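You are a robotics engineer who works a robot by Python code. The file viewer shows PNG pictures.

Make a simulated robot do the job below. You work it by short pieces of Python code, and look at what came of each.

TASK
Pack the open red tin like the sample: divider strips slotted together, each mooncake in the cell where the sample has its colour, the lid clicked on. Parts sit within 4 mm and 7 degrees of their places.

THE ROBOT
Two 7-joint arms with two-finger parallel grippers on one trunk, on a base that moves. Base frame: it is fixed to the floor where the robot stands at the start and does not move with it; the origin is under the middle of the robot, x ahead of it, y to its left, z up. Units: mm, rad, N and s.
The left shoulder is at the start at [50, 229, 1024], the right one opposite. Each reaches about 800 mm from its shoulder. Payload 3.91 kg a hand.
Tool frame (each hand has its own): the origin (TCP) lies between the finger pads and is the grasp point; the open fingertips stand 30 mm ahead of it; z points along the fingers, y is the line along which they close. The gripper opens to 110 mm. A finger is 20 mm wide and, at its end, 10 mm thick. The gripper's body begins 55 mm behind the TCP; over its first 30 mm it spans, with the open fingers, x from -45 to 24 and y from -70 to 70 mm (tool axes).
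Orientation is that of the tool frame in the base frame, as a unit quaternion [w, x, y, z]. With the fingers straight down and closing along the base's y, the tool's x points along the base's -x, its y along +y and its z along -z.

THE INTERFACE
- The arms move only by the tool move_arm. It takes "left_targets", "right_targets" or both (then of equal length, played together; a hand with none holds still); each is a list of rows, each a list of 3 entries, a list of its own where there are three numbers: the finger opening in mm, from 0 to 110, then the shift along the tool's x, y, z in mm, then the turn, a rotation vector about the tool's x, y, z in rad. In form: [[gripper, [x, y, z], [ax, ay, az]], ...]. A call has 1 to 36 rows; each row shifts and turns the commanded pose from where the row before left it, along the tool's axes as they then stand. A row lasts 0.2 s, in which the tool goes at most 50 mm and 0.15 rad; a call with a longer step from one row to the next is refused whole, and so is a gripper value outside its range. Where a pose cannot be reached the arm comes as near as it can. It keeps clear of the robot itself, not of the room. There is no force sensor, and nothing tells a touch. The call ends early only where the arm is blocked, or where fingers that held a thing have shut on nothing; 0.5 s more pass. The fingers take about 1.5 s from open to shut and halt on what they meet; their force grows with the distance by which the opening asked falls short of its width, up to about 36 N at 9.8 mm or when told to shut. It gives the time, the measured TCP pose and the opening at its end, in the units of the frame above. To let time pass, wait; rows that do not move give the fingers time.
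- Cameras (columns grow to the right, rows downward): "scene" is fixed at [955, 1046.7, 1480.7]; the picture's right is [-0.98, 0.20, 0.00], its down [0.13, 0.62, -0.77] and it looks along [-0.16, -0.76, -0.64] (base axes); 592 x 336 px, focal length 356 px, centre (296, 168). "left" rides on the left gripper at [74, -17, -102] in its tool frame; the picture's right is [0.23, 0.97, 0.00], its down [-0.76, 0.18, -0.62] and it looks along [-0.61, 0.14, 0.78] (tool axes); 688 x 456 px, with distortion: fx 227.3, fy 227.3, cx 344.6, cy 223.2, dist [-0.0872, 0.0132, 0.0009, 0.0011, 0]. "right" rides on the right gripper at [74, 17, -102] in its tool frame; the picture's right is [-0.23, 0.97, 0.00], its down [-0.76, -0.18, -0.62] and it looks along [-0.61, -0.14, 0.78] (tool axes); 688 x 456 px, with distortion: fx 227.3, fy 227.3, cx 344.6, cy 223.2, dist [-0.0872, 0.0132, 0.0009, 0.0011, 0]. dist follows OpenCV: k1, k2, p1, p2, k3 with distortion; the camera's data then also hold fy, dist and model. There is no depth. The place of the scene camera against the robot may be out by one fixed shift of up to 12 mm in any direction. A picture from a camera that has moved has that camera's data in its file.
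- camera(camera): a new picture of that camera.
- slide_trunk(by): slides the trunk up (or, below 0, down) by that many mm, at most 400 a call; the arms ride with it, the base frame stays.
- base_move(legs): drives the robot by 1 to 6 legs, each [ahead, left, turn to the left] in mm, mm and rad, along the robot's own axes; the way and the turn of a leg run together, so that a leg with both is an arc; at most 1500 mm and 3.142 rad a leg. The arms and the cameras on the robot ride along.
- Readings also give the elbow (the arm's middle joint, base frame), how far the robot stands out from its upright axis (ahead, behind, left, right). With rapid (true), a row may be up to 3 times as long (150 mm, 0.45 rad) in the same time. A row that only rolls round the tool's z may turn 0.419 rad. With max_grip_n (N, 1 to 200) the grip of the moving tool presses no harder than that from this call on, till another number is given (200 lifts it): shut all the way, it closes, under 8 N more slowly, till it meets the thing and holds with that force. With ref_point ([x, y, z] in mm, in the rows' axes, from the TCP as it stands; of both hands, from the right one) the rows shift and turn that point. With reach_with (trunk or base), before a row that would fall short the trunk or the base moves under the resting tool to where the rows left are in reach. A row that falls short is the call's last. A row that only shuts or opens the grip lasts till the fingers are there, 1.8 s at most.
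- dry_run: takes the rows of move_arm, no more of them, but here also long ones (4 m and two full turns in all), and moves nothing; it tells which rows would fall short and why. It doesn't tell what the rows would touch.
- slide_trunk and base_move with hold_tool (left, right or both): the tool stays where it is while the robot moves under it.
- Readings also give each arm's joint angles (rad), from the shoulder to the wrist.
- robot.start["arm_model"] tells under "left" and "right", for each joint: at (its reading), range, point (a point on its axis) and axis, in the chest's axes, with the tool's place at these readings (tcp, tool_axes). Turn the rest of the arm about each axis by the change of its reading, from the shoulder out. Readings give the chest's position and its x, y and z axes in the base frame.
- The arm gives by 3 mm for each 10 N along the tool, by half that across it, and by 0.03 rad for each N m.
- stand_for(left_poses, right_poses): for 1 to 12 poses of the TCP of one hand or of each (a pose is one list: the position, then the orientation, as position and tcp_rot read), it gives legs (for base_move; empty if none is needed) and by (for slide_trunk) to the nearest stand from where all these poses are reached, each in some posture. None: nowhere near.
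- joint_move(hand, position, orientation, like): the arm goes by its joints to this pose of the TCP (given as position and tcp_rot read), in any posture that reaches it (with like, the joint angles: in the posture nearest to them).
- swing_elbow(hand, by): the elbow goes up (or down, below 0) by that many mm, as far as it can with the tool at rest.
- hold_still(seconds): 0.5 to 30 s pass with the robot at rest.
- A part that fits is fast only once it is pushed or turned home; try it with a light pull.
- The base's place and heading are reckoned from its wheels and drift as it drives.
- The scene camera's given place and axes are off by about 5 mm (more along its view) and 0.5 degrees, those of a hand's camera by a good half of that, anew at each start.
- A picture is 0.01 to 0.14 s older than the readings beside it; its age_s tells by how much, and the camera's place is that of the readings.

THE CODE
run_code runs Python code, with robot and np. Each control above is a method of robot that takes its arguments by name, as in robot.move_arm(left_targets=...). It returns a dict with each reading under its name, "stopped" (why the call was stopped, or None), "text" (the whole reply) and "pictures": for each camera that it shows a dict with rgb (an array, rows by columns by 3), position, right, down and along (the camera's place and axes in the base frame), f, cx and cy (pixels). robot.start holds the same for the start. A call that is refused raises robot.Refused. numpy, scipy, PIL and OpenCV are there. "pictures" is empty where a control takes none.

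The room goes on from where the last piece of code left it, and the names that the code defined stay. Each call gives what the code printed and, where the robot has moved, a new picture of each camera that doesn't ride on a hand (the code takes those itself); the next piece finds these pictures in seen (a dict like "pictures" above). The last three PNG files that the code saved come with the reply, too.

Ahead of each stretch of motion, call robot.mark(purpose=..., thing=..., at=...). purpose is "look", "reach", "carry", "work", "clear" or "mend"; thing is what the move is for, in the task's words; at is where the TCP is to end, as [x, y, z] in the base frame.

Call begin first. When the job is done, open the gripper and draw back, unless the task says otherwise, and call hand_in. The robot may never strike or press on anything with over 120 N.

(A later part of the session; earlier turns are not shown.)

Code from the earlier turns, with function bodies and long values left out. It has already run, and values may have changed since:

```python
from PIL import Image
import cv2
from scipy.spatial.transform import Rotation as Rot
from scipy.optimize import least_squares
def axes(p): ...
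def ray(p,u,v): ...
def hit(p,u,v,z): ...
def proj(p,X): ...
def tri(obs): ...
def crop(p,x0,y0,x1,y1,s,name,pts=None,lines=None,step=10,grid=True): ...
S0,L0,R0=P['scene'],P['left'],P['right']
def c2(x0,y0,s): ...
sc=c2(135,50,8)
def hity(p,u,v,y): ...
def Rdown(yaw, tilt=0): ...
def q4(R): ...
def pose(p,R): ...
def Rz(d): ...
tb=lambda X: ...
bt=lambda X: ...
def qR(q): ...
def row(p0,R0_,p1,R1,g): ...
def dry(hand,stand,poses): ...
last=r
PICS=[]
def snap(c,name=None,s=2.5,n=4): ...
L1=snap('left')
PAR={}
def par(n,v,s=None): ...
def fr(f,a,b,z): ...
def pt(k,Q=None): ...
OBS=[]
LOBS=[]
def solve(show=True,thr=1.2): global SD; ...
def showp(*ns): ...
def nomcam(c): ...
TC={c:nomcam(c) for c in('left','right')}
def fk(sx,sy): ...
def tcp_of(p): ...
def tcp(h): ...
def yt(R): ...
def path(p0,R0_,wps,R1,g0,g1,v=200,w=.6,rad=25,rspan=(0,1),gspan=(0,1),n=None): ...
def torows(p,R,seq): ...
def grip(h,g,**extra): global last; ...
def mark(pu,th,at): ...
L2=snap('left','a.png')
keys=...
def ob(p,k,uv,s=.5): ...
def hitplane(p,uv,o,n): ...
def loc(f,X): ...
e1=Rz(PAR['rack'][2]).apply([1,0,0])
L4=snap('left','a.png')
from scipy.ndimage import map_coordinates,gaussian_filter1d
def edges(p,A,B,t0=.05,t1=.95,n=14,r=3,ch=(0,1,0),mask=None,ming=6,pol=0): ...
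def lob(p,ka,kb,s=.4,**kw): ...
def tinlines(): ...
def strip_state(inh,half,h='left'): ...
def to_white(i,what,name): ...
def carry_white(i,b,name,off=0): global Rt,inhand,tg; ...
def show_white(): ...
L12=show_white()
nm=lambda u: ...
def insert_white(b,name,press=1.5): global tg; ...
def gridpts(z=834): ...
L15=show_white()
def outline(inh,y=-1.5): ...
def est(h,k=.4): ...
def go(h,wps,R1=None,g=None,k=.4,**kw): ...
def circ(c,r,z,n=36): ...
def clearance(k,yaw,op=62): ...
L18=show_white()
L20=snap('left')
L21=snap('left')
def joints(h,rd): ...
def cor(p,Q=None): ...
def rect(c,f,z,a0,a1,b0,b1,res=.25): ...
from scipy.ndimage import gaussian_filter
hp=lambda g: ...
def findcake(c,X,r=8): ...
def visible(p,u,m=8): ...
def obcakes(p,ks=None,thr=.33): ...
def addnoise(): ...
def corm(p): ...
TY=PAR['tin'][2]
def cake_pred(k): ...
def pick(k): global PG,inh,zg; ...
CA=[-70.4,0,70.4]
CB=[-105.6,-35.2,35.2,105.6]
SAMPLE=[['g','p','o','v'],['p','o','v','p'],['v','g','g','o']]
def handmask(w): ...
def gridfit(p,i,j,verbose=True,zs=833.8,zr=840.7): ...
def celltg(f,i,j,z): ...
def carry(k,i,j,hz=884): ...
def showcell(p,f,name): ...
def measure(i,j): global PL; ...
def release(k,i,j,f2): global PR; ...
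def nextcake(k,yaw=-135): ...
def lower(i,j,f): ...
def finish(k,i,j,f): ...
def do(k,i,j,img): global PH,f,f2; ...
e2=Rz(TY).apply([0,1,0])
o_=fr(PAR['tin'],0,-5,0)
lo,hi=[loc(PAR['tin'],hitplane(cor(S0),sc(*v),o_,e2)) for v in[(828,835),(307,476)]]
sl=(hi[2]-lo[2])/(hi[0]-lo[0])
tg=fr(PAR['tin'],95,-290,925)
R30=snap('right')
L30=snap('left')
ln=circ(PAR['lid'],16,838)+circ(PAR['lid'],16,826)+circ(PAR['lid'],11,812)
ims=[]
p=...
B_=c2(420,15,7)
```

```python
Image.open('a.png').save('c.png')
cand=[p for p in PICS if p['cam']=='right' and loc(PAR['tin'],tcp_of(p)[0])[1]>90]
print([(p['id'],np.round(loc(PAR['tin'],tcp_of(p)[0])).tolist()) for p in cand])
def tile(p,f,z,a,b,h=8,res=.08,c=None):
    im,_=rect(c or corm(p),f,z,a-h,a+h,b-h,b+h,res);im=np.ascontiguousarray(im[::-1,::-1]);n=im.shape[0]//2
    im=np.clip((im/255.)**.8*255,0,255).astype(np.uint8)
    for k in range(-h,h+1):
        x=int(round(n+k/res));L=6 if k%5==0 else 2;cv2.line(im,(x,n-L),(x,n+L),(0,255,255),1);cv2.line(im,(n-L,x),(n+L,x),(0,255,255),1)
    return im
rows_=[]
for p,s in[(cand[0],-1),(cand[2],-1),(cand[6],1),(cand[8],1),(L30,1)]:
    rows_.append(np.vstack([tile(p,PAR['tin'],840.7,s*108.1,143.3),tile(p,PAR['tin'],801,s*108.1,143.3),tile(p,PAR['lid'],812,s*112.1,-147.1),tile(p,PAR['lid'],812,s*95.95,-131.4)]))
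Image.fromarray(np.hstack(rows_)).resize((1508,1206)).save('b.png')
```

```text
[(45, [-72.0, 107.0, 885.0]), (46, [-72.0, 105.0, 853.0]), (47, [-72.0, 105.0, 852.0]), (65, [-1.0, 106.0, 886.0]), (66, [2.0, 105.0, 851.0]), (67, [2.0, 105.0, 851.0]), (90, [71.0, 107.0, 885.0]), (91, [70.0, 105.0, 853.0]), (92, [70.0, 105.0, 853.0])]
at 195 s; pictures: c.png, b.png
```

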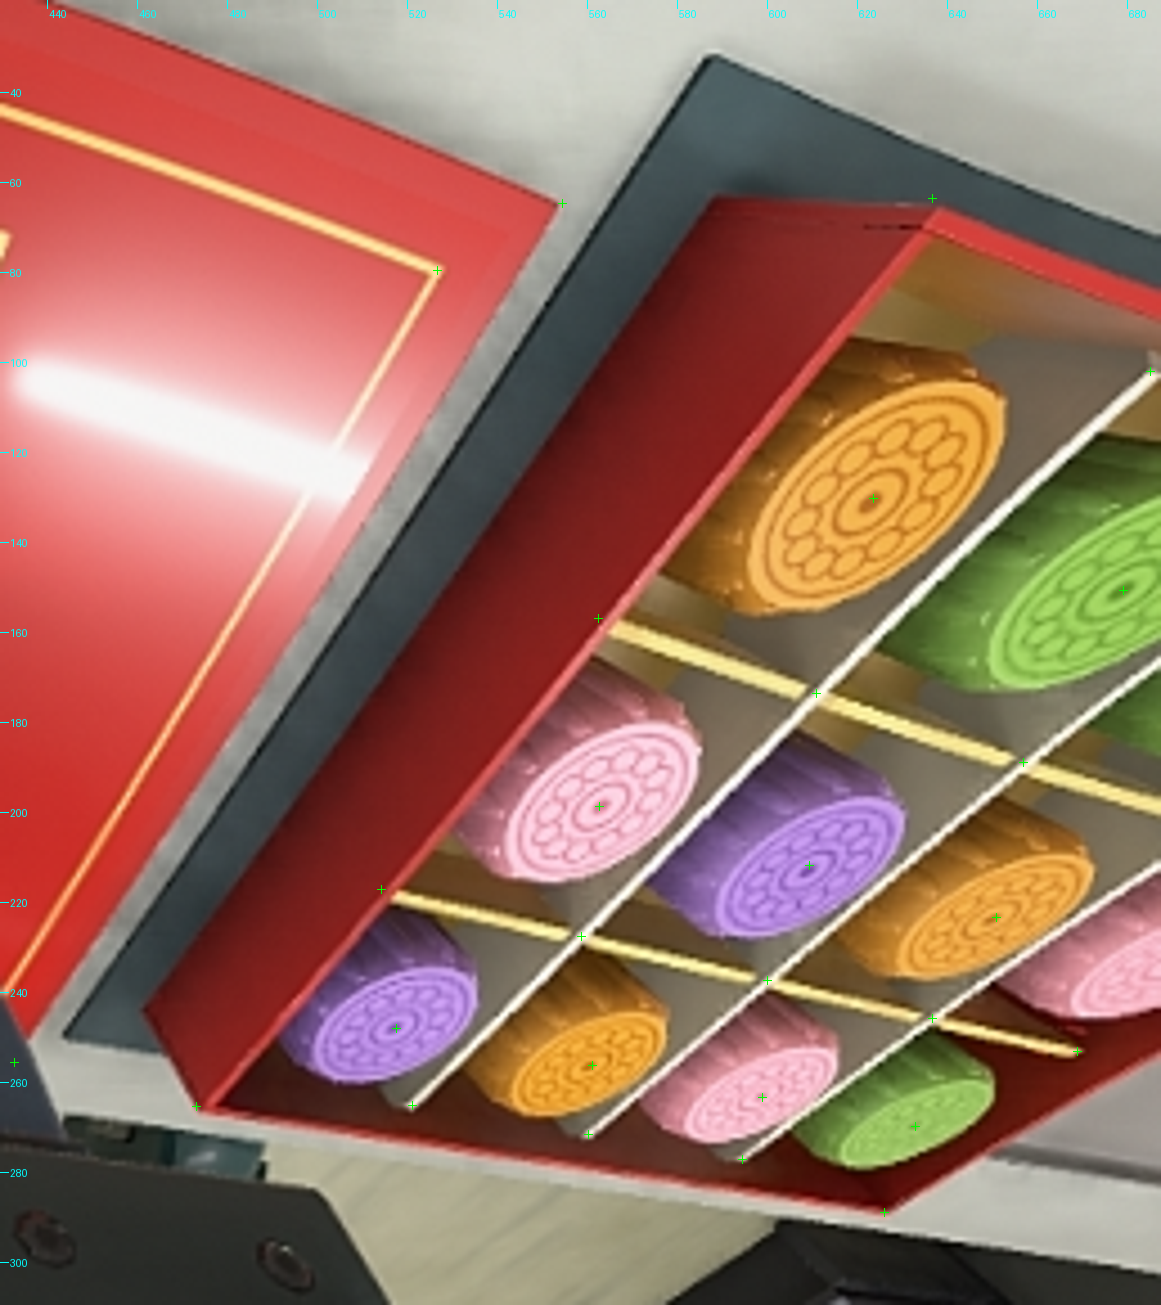

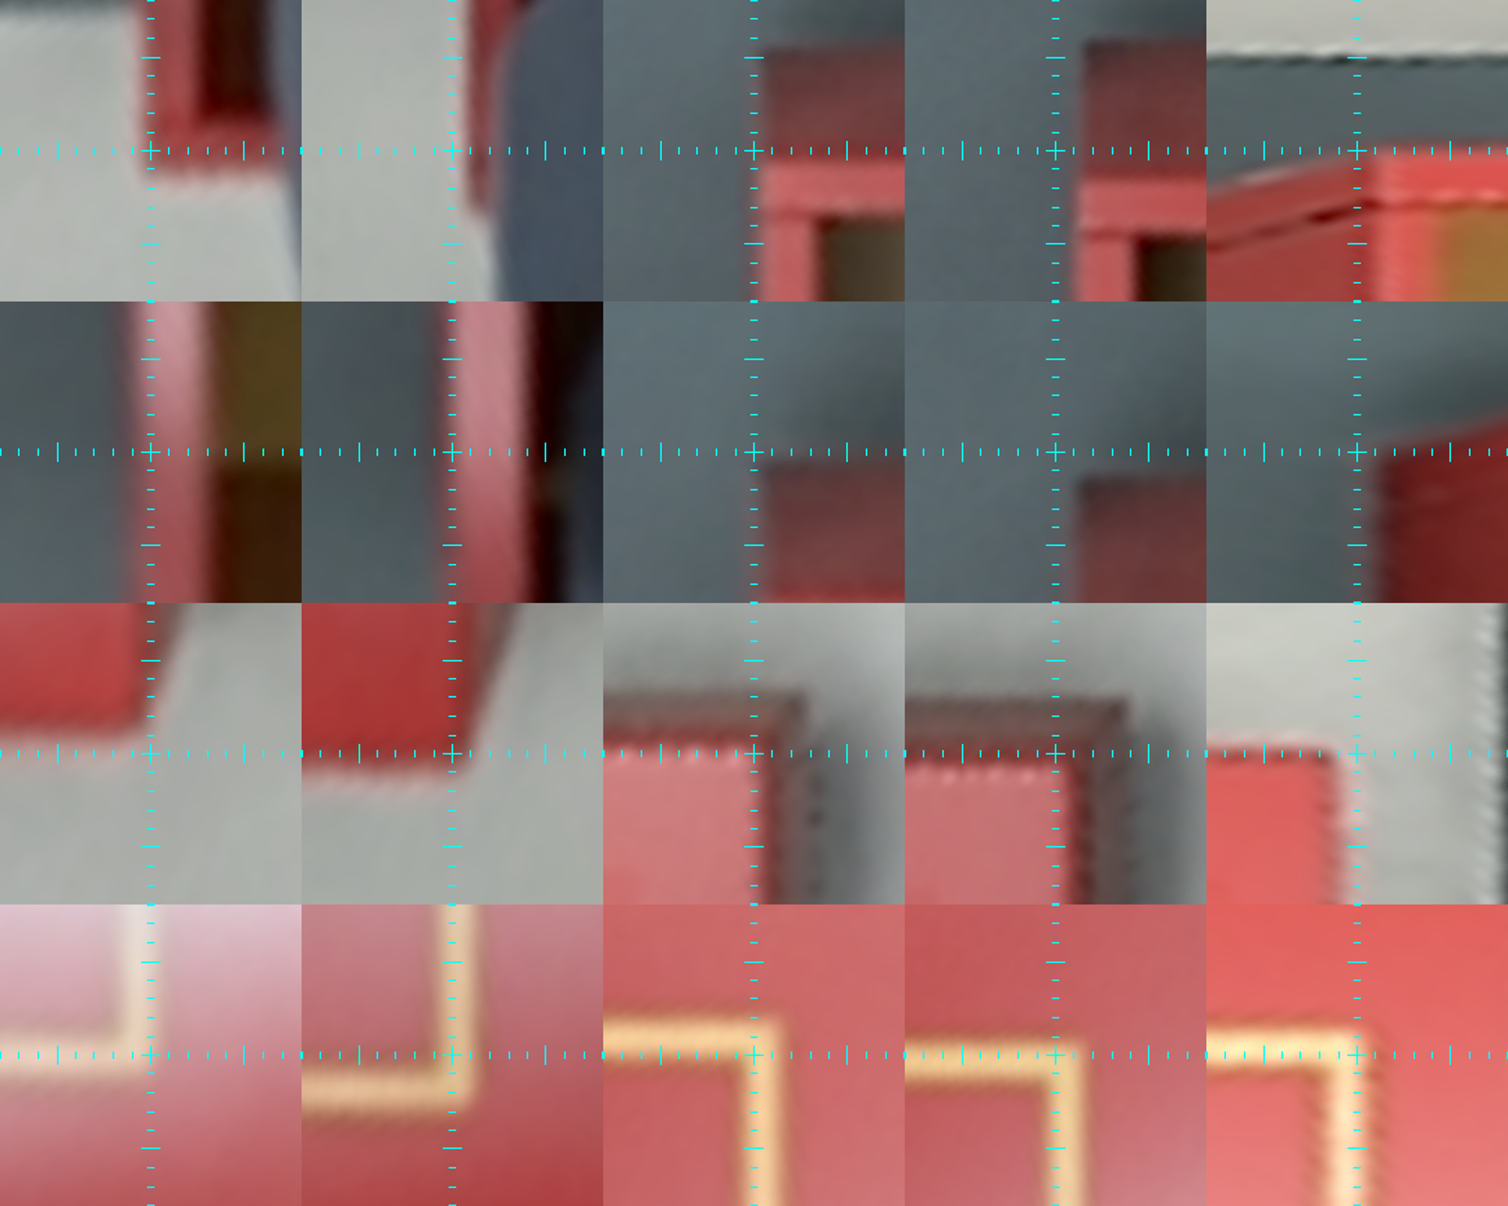

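```python
par('dt',[0,0,0],[.7,.7,.2])
def t2(i,j): return (lambda Q:fr(Q['tin']+Q['dt'],i*Q['tind'][0],j*Q['tind'][1],Q['tind'][2]),'t2',i,j)
f_t,f_l=PAR['tin'].copy(),PAR['lid'].copy()
for p,s,t,l,g in[(cand[0],-1,(-1.45,.6),(1,.4),(0,.6)),(cand[2],-1,(-3.4,-.85),(-1.1,-.5),(-1.9,-.3)),(cand[6],1,(-.6,-.3),(.6,-.7),(1,-.5)),(cand[8],1,(-1.55,-1.2),(-.4,-.9),(-.4,-.6)),(L30,1,(.15,-1.1),(.4,.9),(.4,.6))]:
    c=corm(p)
    ob(p,t2(s,1),proj(c,fr(f_t,s*108.1+t[0],143.3+t[1],840.7))[0],.3)
    ob(p,('lidtop',s,-1),proj(c,fr(f_l,s*112.1+l[0],-147.1+l[1],812))[0],.5)
    ob(p,('lidline',s,-1),proj(c,fr(f_l,s*95.95+g[0],-131.4+g[1],812))[0],.25)
A_=c2(430,20,4.5);ob(L30,t2(-1,1),A_(199,1109),.4);ob(L30,t2(-1,-1),A_(886,1213),.5)
A_=c2(0,0,4);ob(R30,t2(1,-1),A_(783,765),.4);ob(R30,t2(1,1),A_(177,1004),.8);ob(R30,('lidline',1,1),A_(0,0),1e4)
OBS.pop()
def ridge(c,A,B,n=10,r=3.5,t0=.05,t1=.95,mask=None):
    im=c['rgb'].astype(float)[...,1];out=[];ds=[]
    for t in np.linspace(t0,t1,n):
        u,u2=proj(c,[A+(B-A)*t,A+(B-A)*(t+.002)]);d=(u2-u)/np.linalg.norm(u2-u);nn=np.array([-d[1],d[0]])
        cc=c['A']@(A+(B-A)*t-c['position'])
        if cc[2]<=0 or np.hypot(*cc[:2])/cc[2]>2.1 or not visible(c,u) or (mask and not mask(u)): continue
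        s=np.arange(-r-4,r+4.01,.1)
        pr=np.mean([map_coordinates(im,[u[1]+s*nn[1]+k*d[1],u[0]+s*nn[0]+k*d[0]],order=1,mode='nearest') for k in np.arange(-2.5,2.6,.5)],0)
        g=-gaussian_filter1d(pr,14,order=2)*100;g[np.abs(s)>r]=0;i=g.argmax()
        if g[i]>5 and abs(s[i])<r-.15: out.append(u+s[i]*nn);ds.append(s[i])
    return np.array(out),np.array(ds)
fm=lambda u:not(u[1]>160 and(235<u[0]<310 or 375<u[0]<450))
CN=[(1,1),(1,-1),(-1,-1),(-1,1)]
for p,m in((L30,fm),(L2,None),(L1,None)):
    for n in range(4):
        ka,kb=('lidline',*CN[n]),('lidline',*CN[(n+1)%4]);uv,ds=ridge(cor(p),pt(ka),pt(kb),n=8,mask=m);print(p['id'],n,ds)
        if len(uv): LOBS.append((p,ka,kb,np.array([axes(p)@ray(p,*u) for u in uv]),.3))
addnoise();solve(thr=1.2);showp('m_left','m_right','tin','dt','tind','lid','lidd')
TIN=PAR['tin']+PAR['dt'];print('lid in tin frame',loc(TIN,fr(PAR['lid'],0,0,812)),PAR['lid'][2]-TIN[2],' before',loc(f_t,fr(f_l,0,0,812)))
for p in(L30,L21,L4,L12,L15,L18,L20,R30): print(p['id'],cor(p)['position']-corm(p)['position'],PAR.get('n%d'%p['id']))
```

```text
99 0 [ 0.5  0.3  0.2  0.1 -0. ]
99 1 [-0.1 -0.1 -0.  -0.  -0. ]
99 2 [-0.3 -0.3 -0.3 -0.5]
99 3 [0.2 0.2 0.2 0.2 0.1 0.1 0.1]
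5 0 [-0.4 -0.4 -0.4 -0.4 -0.4 -0.4 -0.4]
5 1 [-0.  -0.1 -0.1 -0.2]
5 2 [-0.2 -0.1 -0.  -0.  -0.  -0. ]
5 3 []
3 0 [-0.  -0.1 -0.2 -0.1 -0.2 -0.2 -0.2 -0.3]
3 1 [-0.   0.1  0.1 -0.   0.1 -0.   0.1]
3 2 [-0.]
3 3 [0.4 0.4 0.1 0.1 0.1 0.3 0.3 0.3]
cost 136.8 813
L0 ('cake', 'p3') [-1.8 -0.3]
m_left [-1.16, -0.96, -3.37, 0.09, -0.31, -0.09] +- [0.26, 0.39, 0.69, 0.06, 0.09, 0.09]
m_right [4.48, 2.43, -0.19, 0.23, 0.21, -0.08] +- [0.33, 0.51, 0.74, 0.14, 0.11, 0.1]
tin [712.54, 242.86, -6.57] +- [0.5, 0.44, 0.09]
dt [-0.36, 0.15, -0.01] +- [0.32, 0.29, 0.08]
tind [107.93, 142.81, 841.61, 807.59, 3.49] +- [0.19, 0.21, 0.86, 0.91, 0.19]
lid [733.93, 568.48, -6.6] +- [0.53, 0.49, 0.09]
lidd [111.92, 147.15, 811.88, 96.05, 131.32] +- [0.24, 0.28, 0.86, 0.17, 0.23]
lid in tin frame [-15.7 325.8 812. ] -0.014376765188956142  before [-16.3 326.  812. ]
99 [ 0.3 -0.6 -0.4] [ 0.4  0.1 -0.5 -0.   0.  -0.1]
36 [-0.1 -0.9 -0.4] [ 0.  -0.1 -0.6 -0.  -0.   0. ]
7 [-1.5 -0.   0.7] [-0.6  0.1  0.9  0.   0.   0. ]
22 [-0.2 -0.6  0.5] [ 0.4 -0.2  0.6  0.  -0.1  0. ]
27 [-0.7 -0.4  0.2] [-0.  -0.   0.4 -0.1 -0.  -0. ]
33 [-0.8 -0.2 -0.3] [-0.1  0.2 -0.1  0.   0.  -0. ]
35 [-0.7 -0.3 -0.2] None
98 [ 0.1 -0.5  0. ] [-0.  -0.6 -0.3 -0.  -0.   0. ]
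at 195 s; pictures: none, as the robot has not moved
```

```python
def lidfit(p,x0,mask=None,c=None,pri=(5,5,3,2,2,2)):
    # x: centre xyz, yaw, tilt about a, tilt about b
    c=c or corm(p);d=PAR['lidd'];x0=np.array(x0,float)
    def cs(x): R=Rz(x[3])*Rot.from_rotvec(np.radians([x[4],x[5],0]));return [x[:3]+R.apply([i*d[3],j*d[4],0]) for i,j in CN]
    x=x0.copy()
    for r in(6,2.5):
        C=cs(x);O=[]
        for n in range(4):
            uv,ds=ridge(c,C[n],C[(n+1)%4],n=24,r=r,mask=mask,t0=.03,t1=.97)
            O.append(np.array([ray(c,*u) for u in uv]).reshape(-1,3))
        def f(x):
            C=cs(x);res=[(x-x0)/pri*.3]
            for n in range(4):
                nn=np.cross(C[n]-c['position'],C[(n+1)%4]-c['position']);res.append(O[n]@nn/np.linalg.norm(nn)*c['f'])
            return np.concatenate(res)
        s=least_squares(f,x,loss='soft_l1',f_scale=.3);x=s.x
    print('lidfit',np.round(x,2).tolist(),[len(o) for o in O],'rms',round(float(np.sqrt(np.median(s.fun**2))),2));return x
x=lidfit(L30,[*PAR['lid'][:2],812,PAR['lid'][2],0,0],fm)
tg=np.array([x[0],x[1],x[2]+34]);mark('reach','lid knob',tg)
go('left',[tg],Rdown(x[3]),v=110,k=.6)
grip('left',0,max_grip_n=200)
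L31=snap('left');fm2=lambda u:not(u[1]>160 and(255<u[0]<325 or 358<u[0]<425))
x31=lidfit(L31,x,fm2);pg,Rg=tcp_of(L31);print('in hand',Rg.inv().apply(x31[:3]-pg),x31[3]+180-yt(Rg)[0])
crop(corm(L31),0,0,688,320,2.2,'a.png',step=20)
```

```text
lidfit [733.59, 568.71, 812.25, -6.4, -0.02, 0.07] [17, 16, 10, 21] rms 0.02
left 29 rows t 201.4 stop None tcp [734.7 569.8 847.1] err [1.1 1.1 0.8] [-6.15, -0.0, -0.06] w 56.5 elb [513.5, 768.7, 981.6] q [2.187, 1.819, -2.059, 2.311, -1.6, 1.747, -2.445]
grip 31.0 None [734.7 569.8 847. ] [-6.2, 0.01, -0.08]
lidfit [736.07, 568.25, 812.4, -6.48, 0.66, 0.05] [0, 17, 14, 19] rms 0.01
in hand [-1.4 -1.4 34.6] 179.7156739701475
at 202 s; pictures: scene, a.png
```

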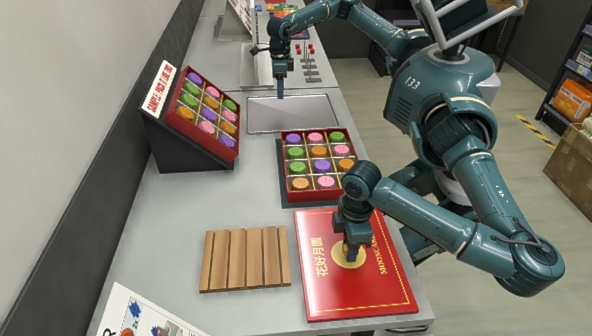

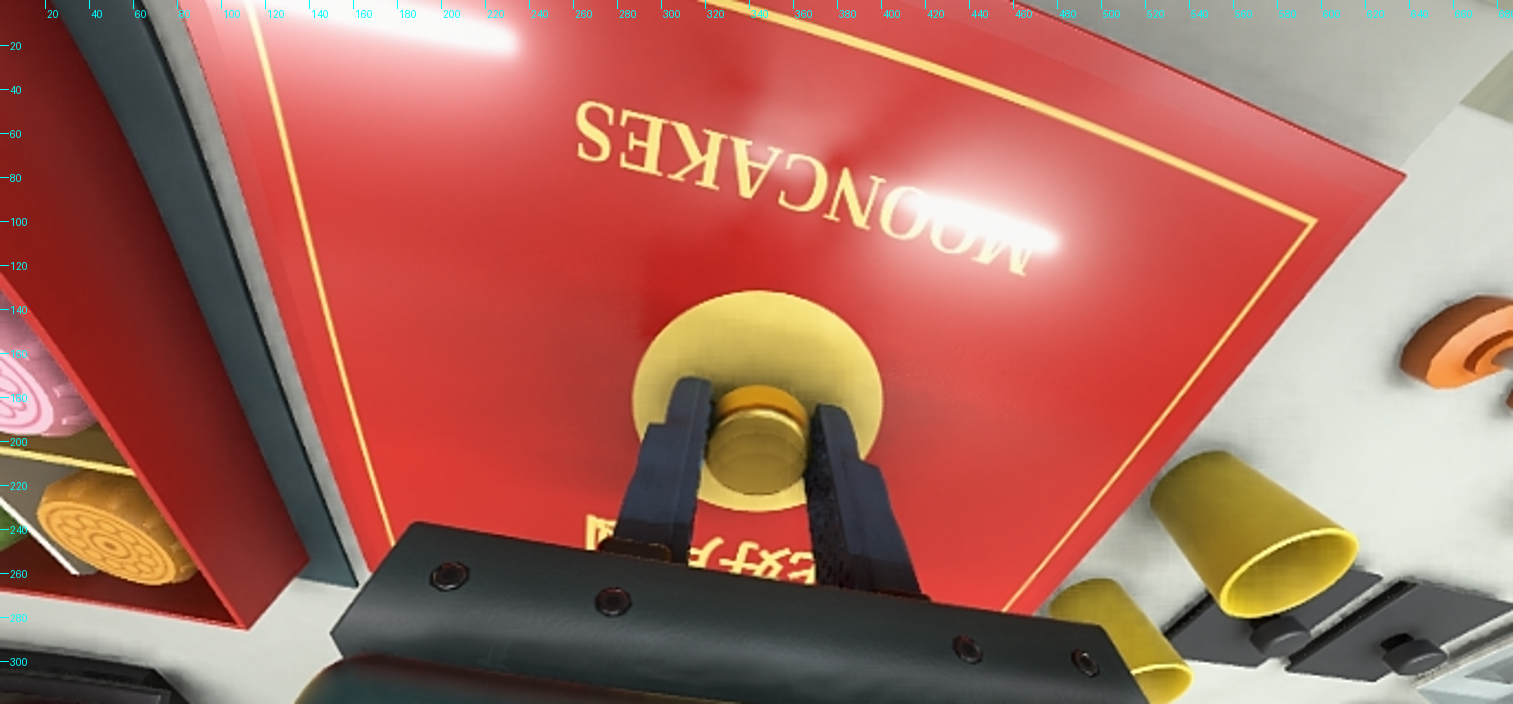

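```python
R31=snap('right');Image.fromarray(np.clip(128+2*(R31['rgb'].astype(int)-R30['rgb']),0,255).astype(np.uint8)[140:340,:300]).resize((1200,800)).save('c.png')
inl=np.array([-1.4,-.5,34.8])
Rl=Rdown(TIN[2]+.25)
tg=np.array([TIN[0]+.7,TIN[1]+.3,0])-Rl.apply(inl);tg[2]=847+50
mark('carry','lid',[tg[0],tg[1],879])
go('left',[[pg[0],pg[1],918],[tg[0],tg[1],918],tg],Rl,v=140,rad=18,rspan=(.2,.9))
L32=snap('left');R32=snap('right');p,R=tcp_of(L32)
x32=lidfit(L32,[*(p+R.apply(inl)),TIN[2],0,0],fm2);print('in hand',R.inv().apply(x32[:3]-p),'in tin',loc(TIN,x32[:3]))
crop(corm(L32),0,0,688,320,2.2,'a.png',step=20)
crop(cor(R32),30,140,290,310,5.5,'b.png',step=20,pts=[fr(TIN,i*111.9,j*147.15,z) for i,j in CN for z in(x32[2],x32[2]-12.5)])
```

```text
left 17 rows t 206.0 stop None tcp [710.9 242.8 898.3] err [-0.6 -1.2  1.3] [-6.07, 0.09, -0.09] w 31.0 elb [743.9, 535.9, 1154.5] q [2.093, 0.543, -1.892, 2.131, -1.208, 1.316, -1.504]
lidfit [712.36, 241.47, 863.76, -6.35, 0.47, 0.04] [0, 17, 14, 19] rms 0.0
in hand [-1.5 -1.1 34.5] in tin [  0.4  -1.5 863.8]
at 206 s; pictures: scene, c.png, a.png, b.png
```

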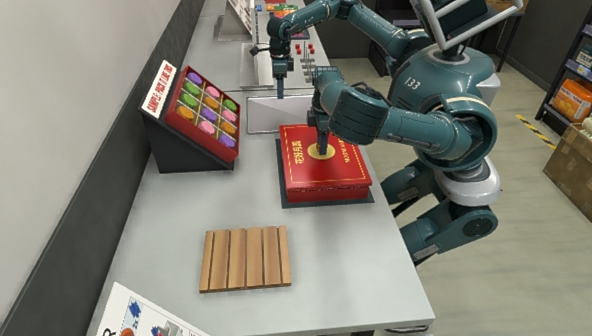

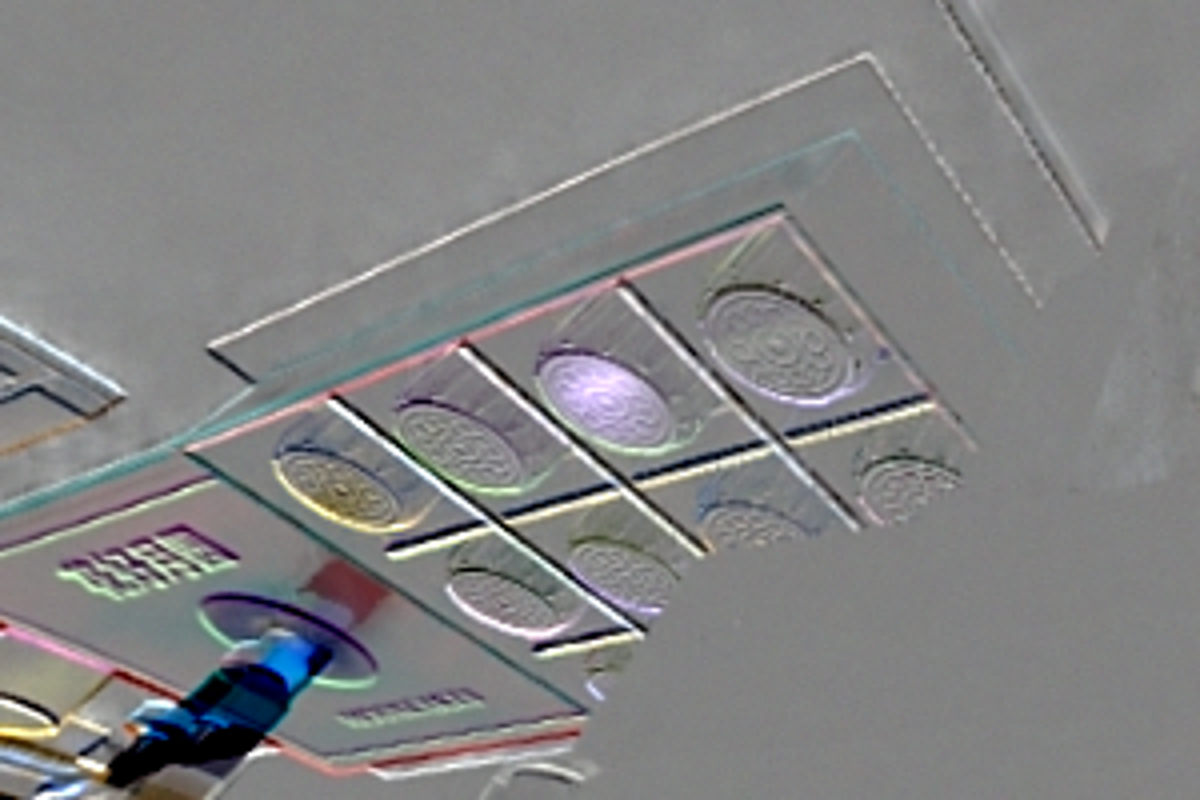

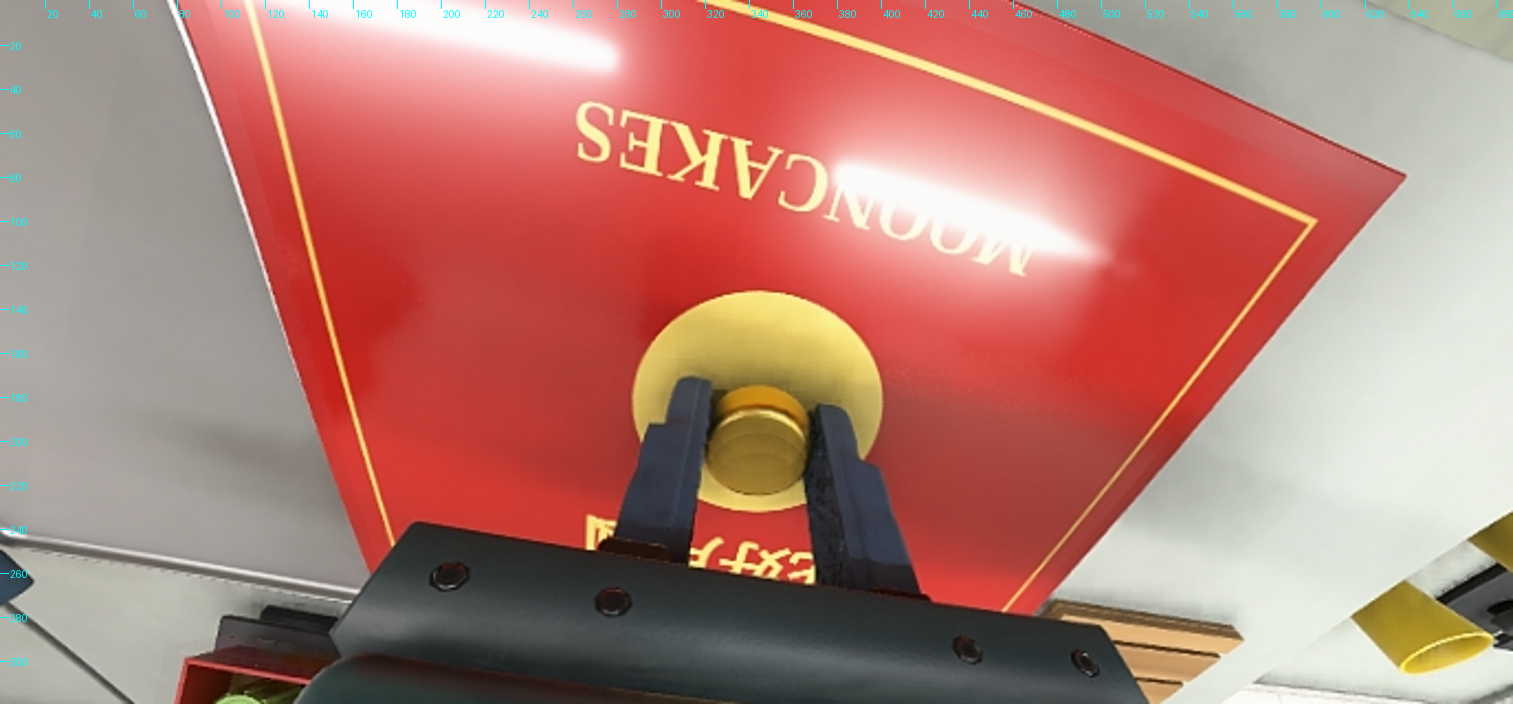

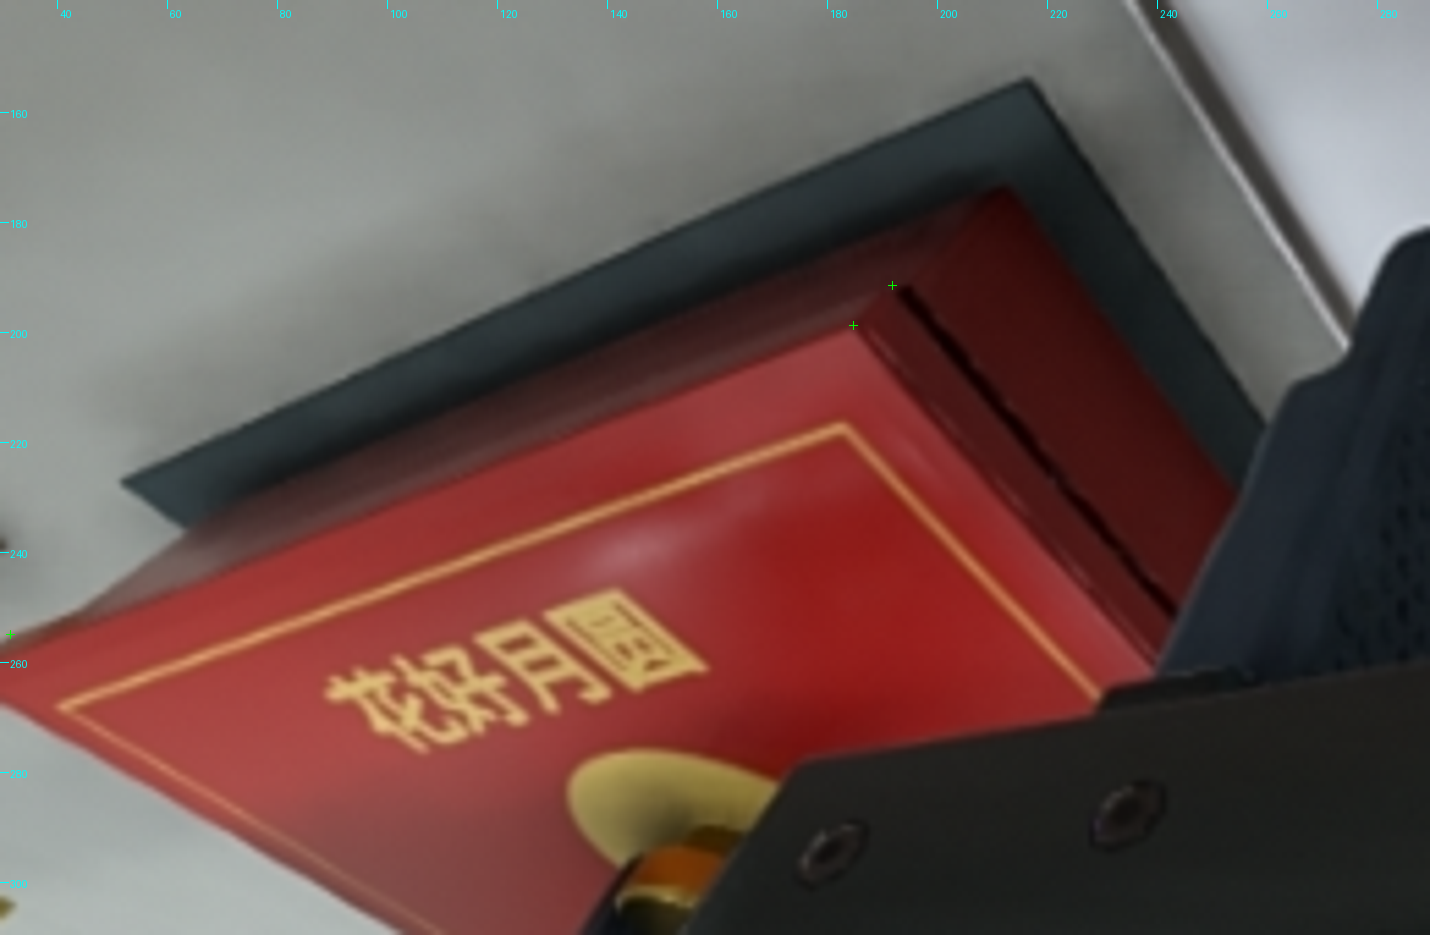

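```python
def reg(p,ref=R30):
    c0=cor(ref);g0=gaussian_filter(ref['rgb'].astype(float).mean(2),1.2);g1=gaussian_filter(p['rgb'].astype(float).mean(2),1.2)
    gy,gx=np.gradient(g0);m=np.hypot(gx,gy)>4
    M=np.zeros(g0.shape,np.uint8);cv2.fillPoly(M,[np.array([[3,205],[3,240],[35,238],[52,229],[215,159],[262,212],[280,170],[440,140],[440,5],[260,5],[170,30],[170,140]],np.int32)],1)
    v,u=np.nonzero(m&(M>0));v,u=v[::3],u[::3];X=np.array([hit(c0,a,b,802) for a,b in zip(u,v)]);I=g0[v,u]
    def mk(x):
        c=dict(c0);c['rgb']=p['rgb'];c['position']=c0['position']+x[:3];A=c0['A']@cv2.Rodrigues(np.radians(x[3:6]))[0].T;c['right'],c['down'],c['along']=A;c['A']=A;return c
    def f(x):
        uv=proj(mk(x),X);return np.r_[(map_coordinates(g1,[uv[:,1],uv[:,0]],order=1,mode='nearest')*(1+x[6])+x[7]-I)/8,x[:3]/.8,x[3:6]/.15]
    s=least_squares(f,np.zeros(8),loss='soft_l1',diff_step=None,x_scale=[1,1,1,.2,.2,.2,.05,5]);print('reg',np.round(s.x,2).tolist(),len(I));return mk(s.x)
rm=lambda u:u[0]<236-(u[1]-262)*.3 and u[1]<(262 if u[0]>150 else 320)
def lid_right(p,x0):
    c=reg(p);x=lidfit(p,x0,rm,c=c,pri=(3,3,1.5,.5,.4,.4));print('in tin',loc(TIN,x[:3]),'yaw',round(x[3]-TIN[2],2));return x,c
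xr,c=lid_right(R32,[*TIN[:2],863.8,TIN[2],0,0])
print('tin corner as seen in R30',loc(TIN,hit(cor(R30),*c2(0,0,4)(783,765),841.6)))
print('lid at rest in R30');xx=lidfit(R30,[*PAR['lid'][:2],811.9,PAR['lid'][2],0,0],lambda u:u[0]<140 and u[1]>258+(u[0]-50)*.75,c=cor(R30),pri=(3,3,.1,.1,.01,.01));print(xx[:2]-PAR['lid'][:2])
print('rack corner from L32',loc(TIN,hit(corm(L32),*c2(0,0,2.2)(1243,639),PAR['rackd'][5]))-loc(TIN,pt(('rack',-1,1))))
q=cor(TC['left']);q['rgb']=L32['rgb'];crop(q,280,120,410,240,8,'a.png',lines=circ([-1.5,-.5],16,13.5)+circ([-1.5,-.5],16,24.5)+circ([-1.5,-.5],39,34.7))
```

```text
reg [0.44, 0.51, 0.95, -0.26, 0.02, -0.07, 0.0, -0.33] 1599
lidfit [713.93, 243.18, 867.6, -7.19, 1.23, -0.17] [23, 7, 0, 16] rms 0.02
in tin [  1.7   0.4 867.6] yaw -0.6
tin corner as seen in R30 [ 107.8 -142.3  841.6]
lid at rest in R30
lidfit [737.83, 591.44, 811.9, -6.6, 0.0, -0.0] [13, 0, 3, 8] rms 0.07
[ 3.9 23. ]
rack corner from L32 [-0.7 -1.3  0. ]
at 206 s; pictures: a.png
```

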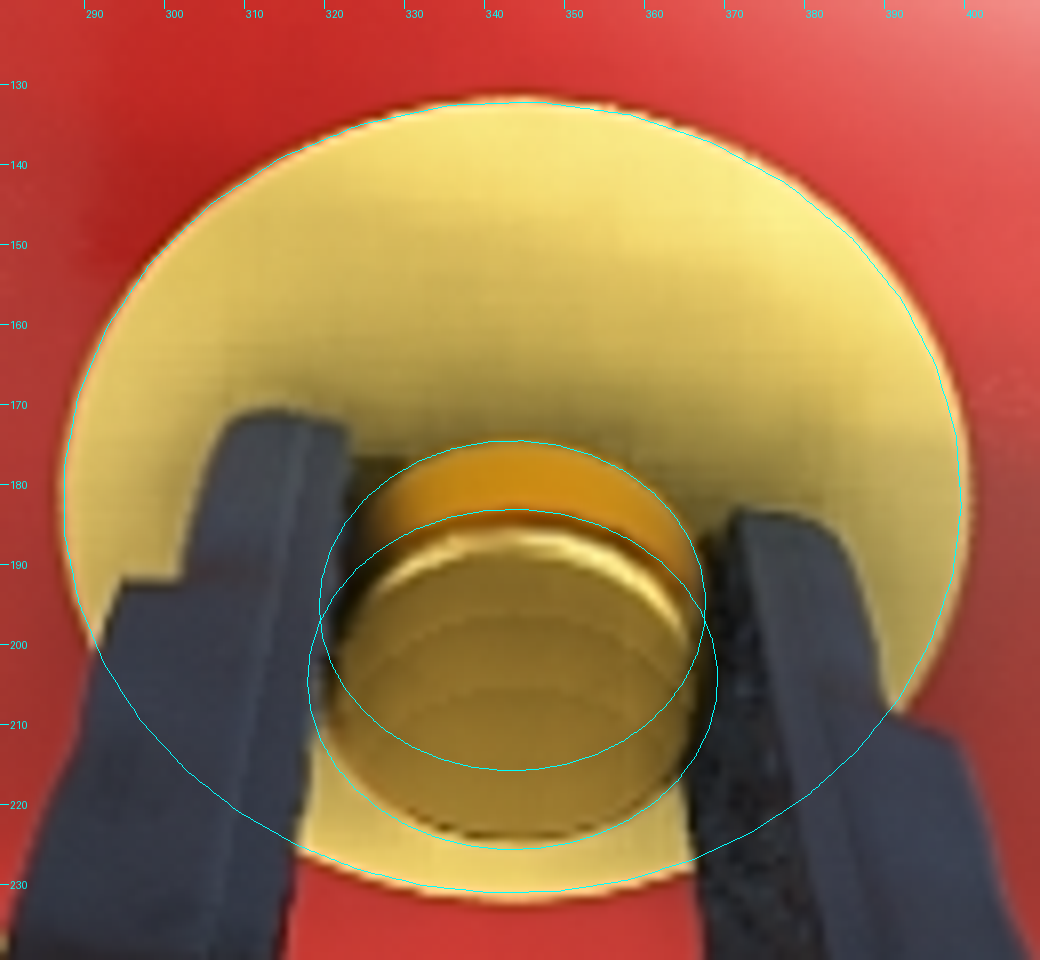

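```python
S32=snap('scene',n=6)
par('lh',[*TIN[:2],863.8,TIN[2],0,0],[5,5,3,1,1,1])
def lh(i,j,nm='lh'):
    def f(Q):
        x=Q[nm];d=Q['lidd'];a,b=i*d[3],j*d[4];return fr([x[0],x[1],x[3]],a,b,x[2]+np.radians(x[4])*b-np.radians(x[5])*a)
    return (f,nm,i,j)
def addridge(p,ka,kb,c=None,s=.3,**kw):
    uv,ds=ridge(c or cor(p),pt(ka),pt(kb),**kw);print(p['id'],ka[-2:],kb[-2:],ds)
    if len(uv): LOBS.append((p,ka,kb,np.array([axes(p)@ray(p,*u) for u in uv]),s))
c32=reg(R32);c30=cor(R30)
for n,uv in enumerate([(52,226),(216,153),(31,237),(183,45),(275,200),(300,5),(420,100)]):
    X=hit(c30,*uv,802);par('fm%d'%n,X,[20,20,2]);ob(R30,('free','m%d'%n),uv,.15);ob(R32,('free','m%d'%n),proj(c32,X)[0],.15)
def rimk(i,j): return (lambda Q:fr(Q['tin']+Q['dt'],i*(Q['tind'][0]-1.5),j*(Q['tind'][1]-1.5),Q['tind'][2]),'rim',i,j)
def redc(c): q=dict(c);q['rgb']=c['rgb'][...,[0,0,0]];return q
addridge(R30,rimk(1,1),rimk(1,-1),c=redc(c30),n=10,r=2,t0=.3);addridge(R30,rimk(1,-1),rimk(-1,-1),c=redc(c30),n=5,r=2,t1=.45)
for n in range(4):
    a,b=CN[n],CN[(n+1)%4]
    addridge(S0,('lidline',*a),('lidline',*b),n=8,r=1.5) if n else None
    addridge(S32,lh(*a),lh(*b),n=8,r=1.8,mask=lambda u:not(u[0]>305 and u[1]<150))
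    addridge(L32,lh(*a),lh(*b),n=8,r=6,mask=fm2)
    addridge(R32,lh(*a),lh(*b),c=c32,n=10,r=3,mask=rm)
addridge(R30,('lidline',1,1),('lidline',1,-1),n=8,r=2,t0=.3,t1=.85)
ob(L32,('rack',-1,1),c2(0,0,2.2)(1243,639),.6)
addnoise();solve(thr=1.2);showp('tin','dt','tind','lidd','lh')
TIN=PAR['tin']+PAR['dt'];print('lid in tin',loc(TIN,PAR['lh'][:3]),PAR['lh'][3]-TIN[2])
```

```text
reg [0.44, 0.51, 0.95, -0.26, 0.02, -0.07, 0.0, -0.33] 1599
98 (1, 1) (1, -1) [-0.6 -0.5 -0.5 -0.3 -0.5 -0.5 -0.4 -0.6 -0.5 -0.4]
98 (1, -1) (-1, -1) [0.5 0.4 0.4 0.3]
104 (1, 1) (1, -1) [0.2 0.3 0.3 0.2 0.2 0.2 0.1 0.2]
102 (1, 1) (1, -1) []
103 (1, 1) (1, -1) [-0.2 -0.2 -0.1 -0.1 -0.  -0.  -0.  -0.   0.1  0.2]
S0 (1, -1) (-1, -1) [-1.1 -0.   0.2  0.1 -0.   0.3  0.1]
104 (1, -1) (-1, -1) []
102 (1, -1) (-1, -1) [-0.5 -0.6 -0.7 -0.8 -1. ]
103 (1, -1) (-1, -1) [0.7 0.7 0.6]
S0 (-1, -1) (-1, 1) [-0.  -0.1]
104 (-1, -1) (-1, 1) [-0.2 -0.2 -0.2 -0.2]
102 (-1, -1) (-1, 1) [-0.7 -0.9 -1.1 -1.2 -1.3]
103 (-1, -1) (-1, 1) []
S0 (-1, 1) (1, 1) []
104 (-1, 1) (1, 1) [ 0.1 -0.2 -0.1  0.1 -0.1]
102 (-1, 1) (1, 1) [0.7 0.7 0.6 0.6 0.5 0.5]
103 (-1, 1) (1, 1) [0.4 0.3]
98 (1, 1) (1, -1) [-0.7 -0.6 -0.7 -0.6 -0.7 -0.6 -0.6]
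cost 147.4 960
L0 ('cake', 'p3') [-1.8 -0.3]
tin [712.62, 242.88, -6.55] +- [0.46, 0.42, 0.08]
dt [-0.32, 0.17, -0.0] +- [0.27, 0.27, 0.07]
tind [107.91, 142.77, 841.62, 807.6, 3.48] +- [0.17, 0.18, 0.78, 0.83, 0.19]
lidd [111.93, 147.13, 811.87, 96.05, 131.3] +- [0.22, 0.25, 0.78, 0.15, 0.19]
lh [711.83, 243.08, 863.91, -6.46, -0.11, 0.02] +- [0.42, 0.54, 0.79, 0.1, 0.14, 0.18]
lid in tin [ -0.5  -0.  863.9] 0.09988124162589784
at 206 s; pictures: none, as the robot has not moved
```

```python
p,R=tcp('left');p_h=p.copy()
mark('carry','lid',p+[.4,0,-18])
go('left',[p+[.4,0,-3],p+[.4,0,-18]],Rz(-.1)*R,k=1,v=25,rad=2,rspan=(0,.3))
def lidview(zt,name='b.png'):
    Rp=snap('right');c=reg(Rp)
    q=dict(c);q['rgb']=np.clip((c['rgb']/255.)**.6*255,0,255).astype(np.uint8)
    crop(q,30,140,290,310,5.5,name,step=20,pts=[fr(TIN,i*111.9,j*147.15,z) for i,j in CN for z in(zt,zt-12.5)]+[fr(TIN,i*96.05,j*131.3,zt) for i,j in CN]+[fr(TIN,107.9,-142.8,801.5)])
    x=lidfit(Rp,[*TIN[:2],zt,TIN[2],0,0],rm,c=c,pri=(.3,.3,5,.1,.3,.3));print('in tin',loc(TIN,x[:3]))
    return Rp,c
def inhand_lid():
    Lp=snap('left');p,R=tcp_of(Lp);x=lidfit(Lp,[*(p+R.apply(inl)),TIN[2],0,0],fm2);print('in hand',R.inv().apply(x[:3]-p));return Lp
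L33=inhand_lid();R33,c33=lidview(845.9)
S33=snap('scene',n=6);crop(cor(S33),270,115,385,215,10,'a.png',pts=[fr(TIN,i*111.9,j*147.15,z) for i,j in CN for z in(845.9,833.4)])
```

```text
left 5 rows t 207.1 stop None tcp [712.3 243.4 881.5] err [1.  0.6 1.2] [-6.2, 0.07, -0.19] w 31.0 elb [744.3, 530.2, 1147.5] q [2.059, 0.536, -1.915, 2.138, -1.255, 1.288, -1.489]
lidfit [713.82, 242.09, 847.01, -6.47, 0.46, -0.06] [0, 17, 14, 19] rms 0.0
in hand [-1.5 -1.1 34.5]
reg [0.5, 0.3, 0.7, -0.22, 0.04, -0.07, 0.0, 0.02] 1599
lidfit [712.67, 243.1, 847.31, -6.54, -0.11, -0.0] [24, 9, 0, 3] rms 0.0
in tin [  0.4   0.1 847.3]
at 207 s; pictures: scene, b.png, a.png
```

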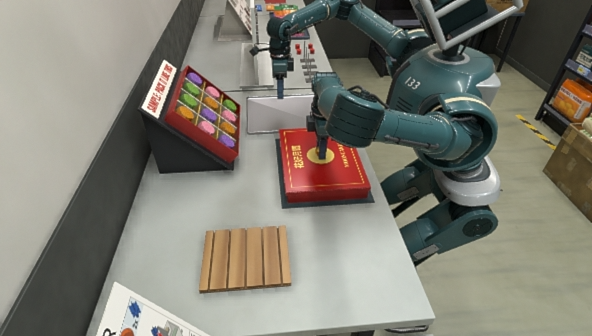

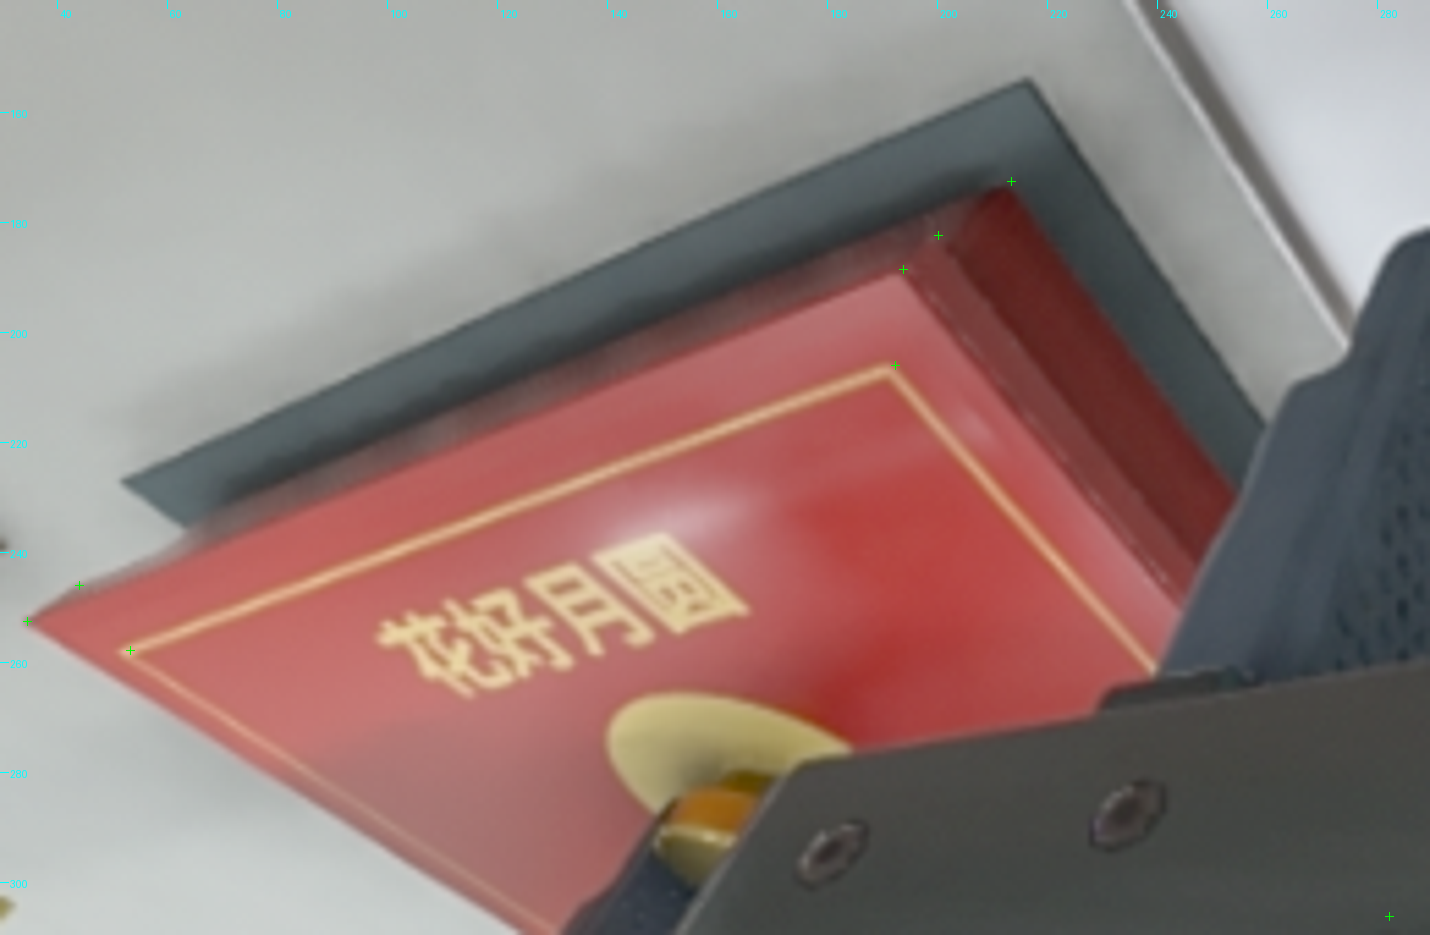

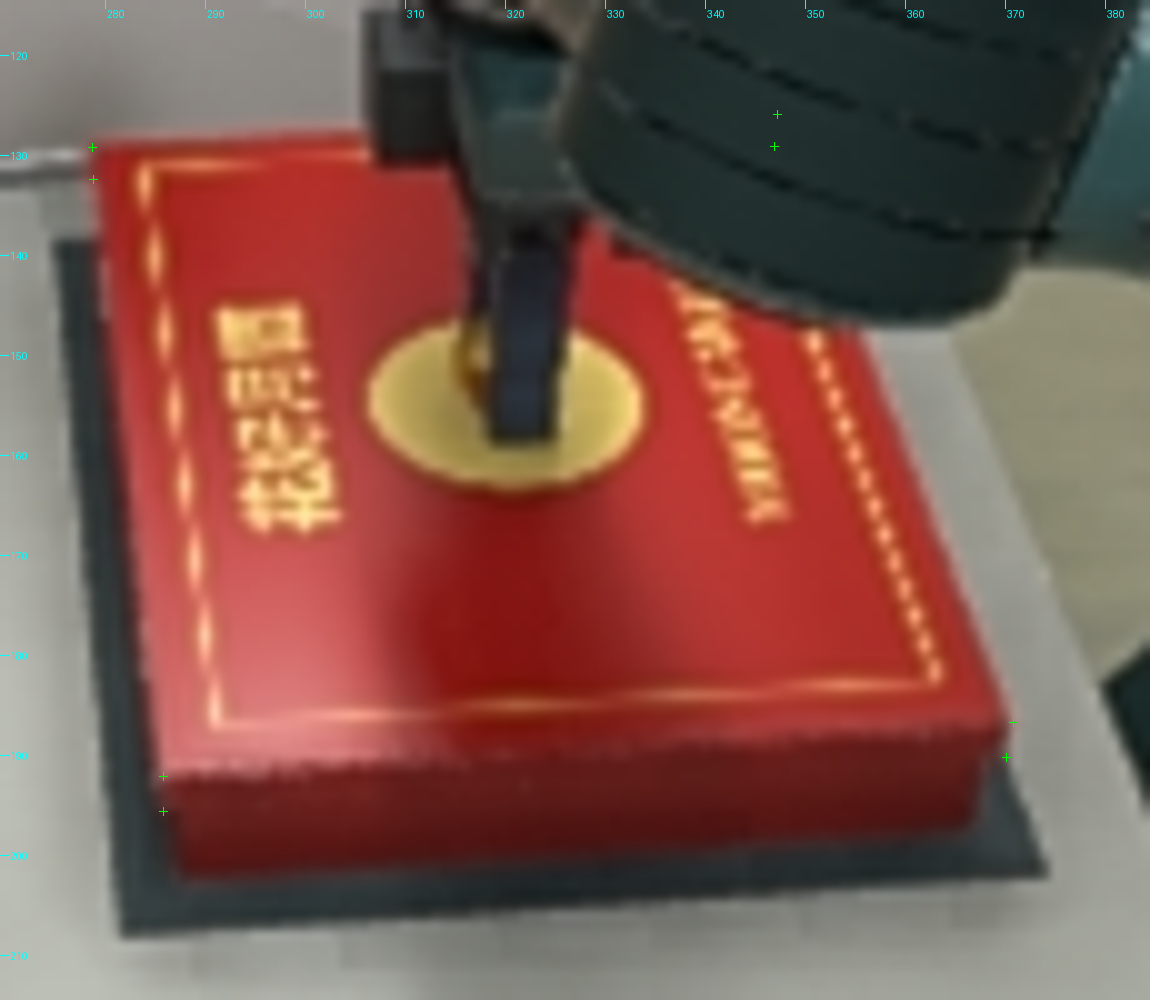

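```python
def dz(d,n,g=0,hold=0):
    global last
    last=robot.move_arm(left_targets=[[g,[0,0,-d/n],[0,0,0]]]*n+[[g,[0,0,0],[0,0,0]]]*hold)
    p,R=tcp('left');print('stop',last['stopped'],p,yt(R),last['left_width'],last['time'])
p,R=tcp('left')
mark('work','lid',p+[0,0,-3])
dz(-13,4)
L34=inhand_lid();R34,c34=lidview(844.3)
```

```text
stop None [712.  243.5 880.3] [-6.11, 0.2, -0.51] 31.0 208.1
lidfit [713.66, 242.02, 845.8, -6.39, 0.44, -0.06] [0, 17, 14, 19] rms 0.0
in hand [-1.5 -1.2 34.5]
reg [-0.07, 0.62, 0.48, -0.17, 0.05, -0.03, -0.04, -1.1] 1599
lidfit [712.45, 243.09, 845.78, -6.51, -0.05, 0.02] [24, 9, 0, 4] rms 0.01
in tin [  0.1   0.1 845.8]
at 208 s; pictures: scene, b.png
```

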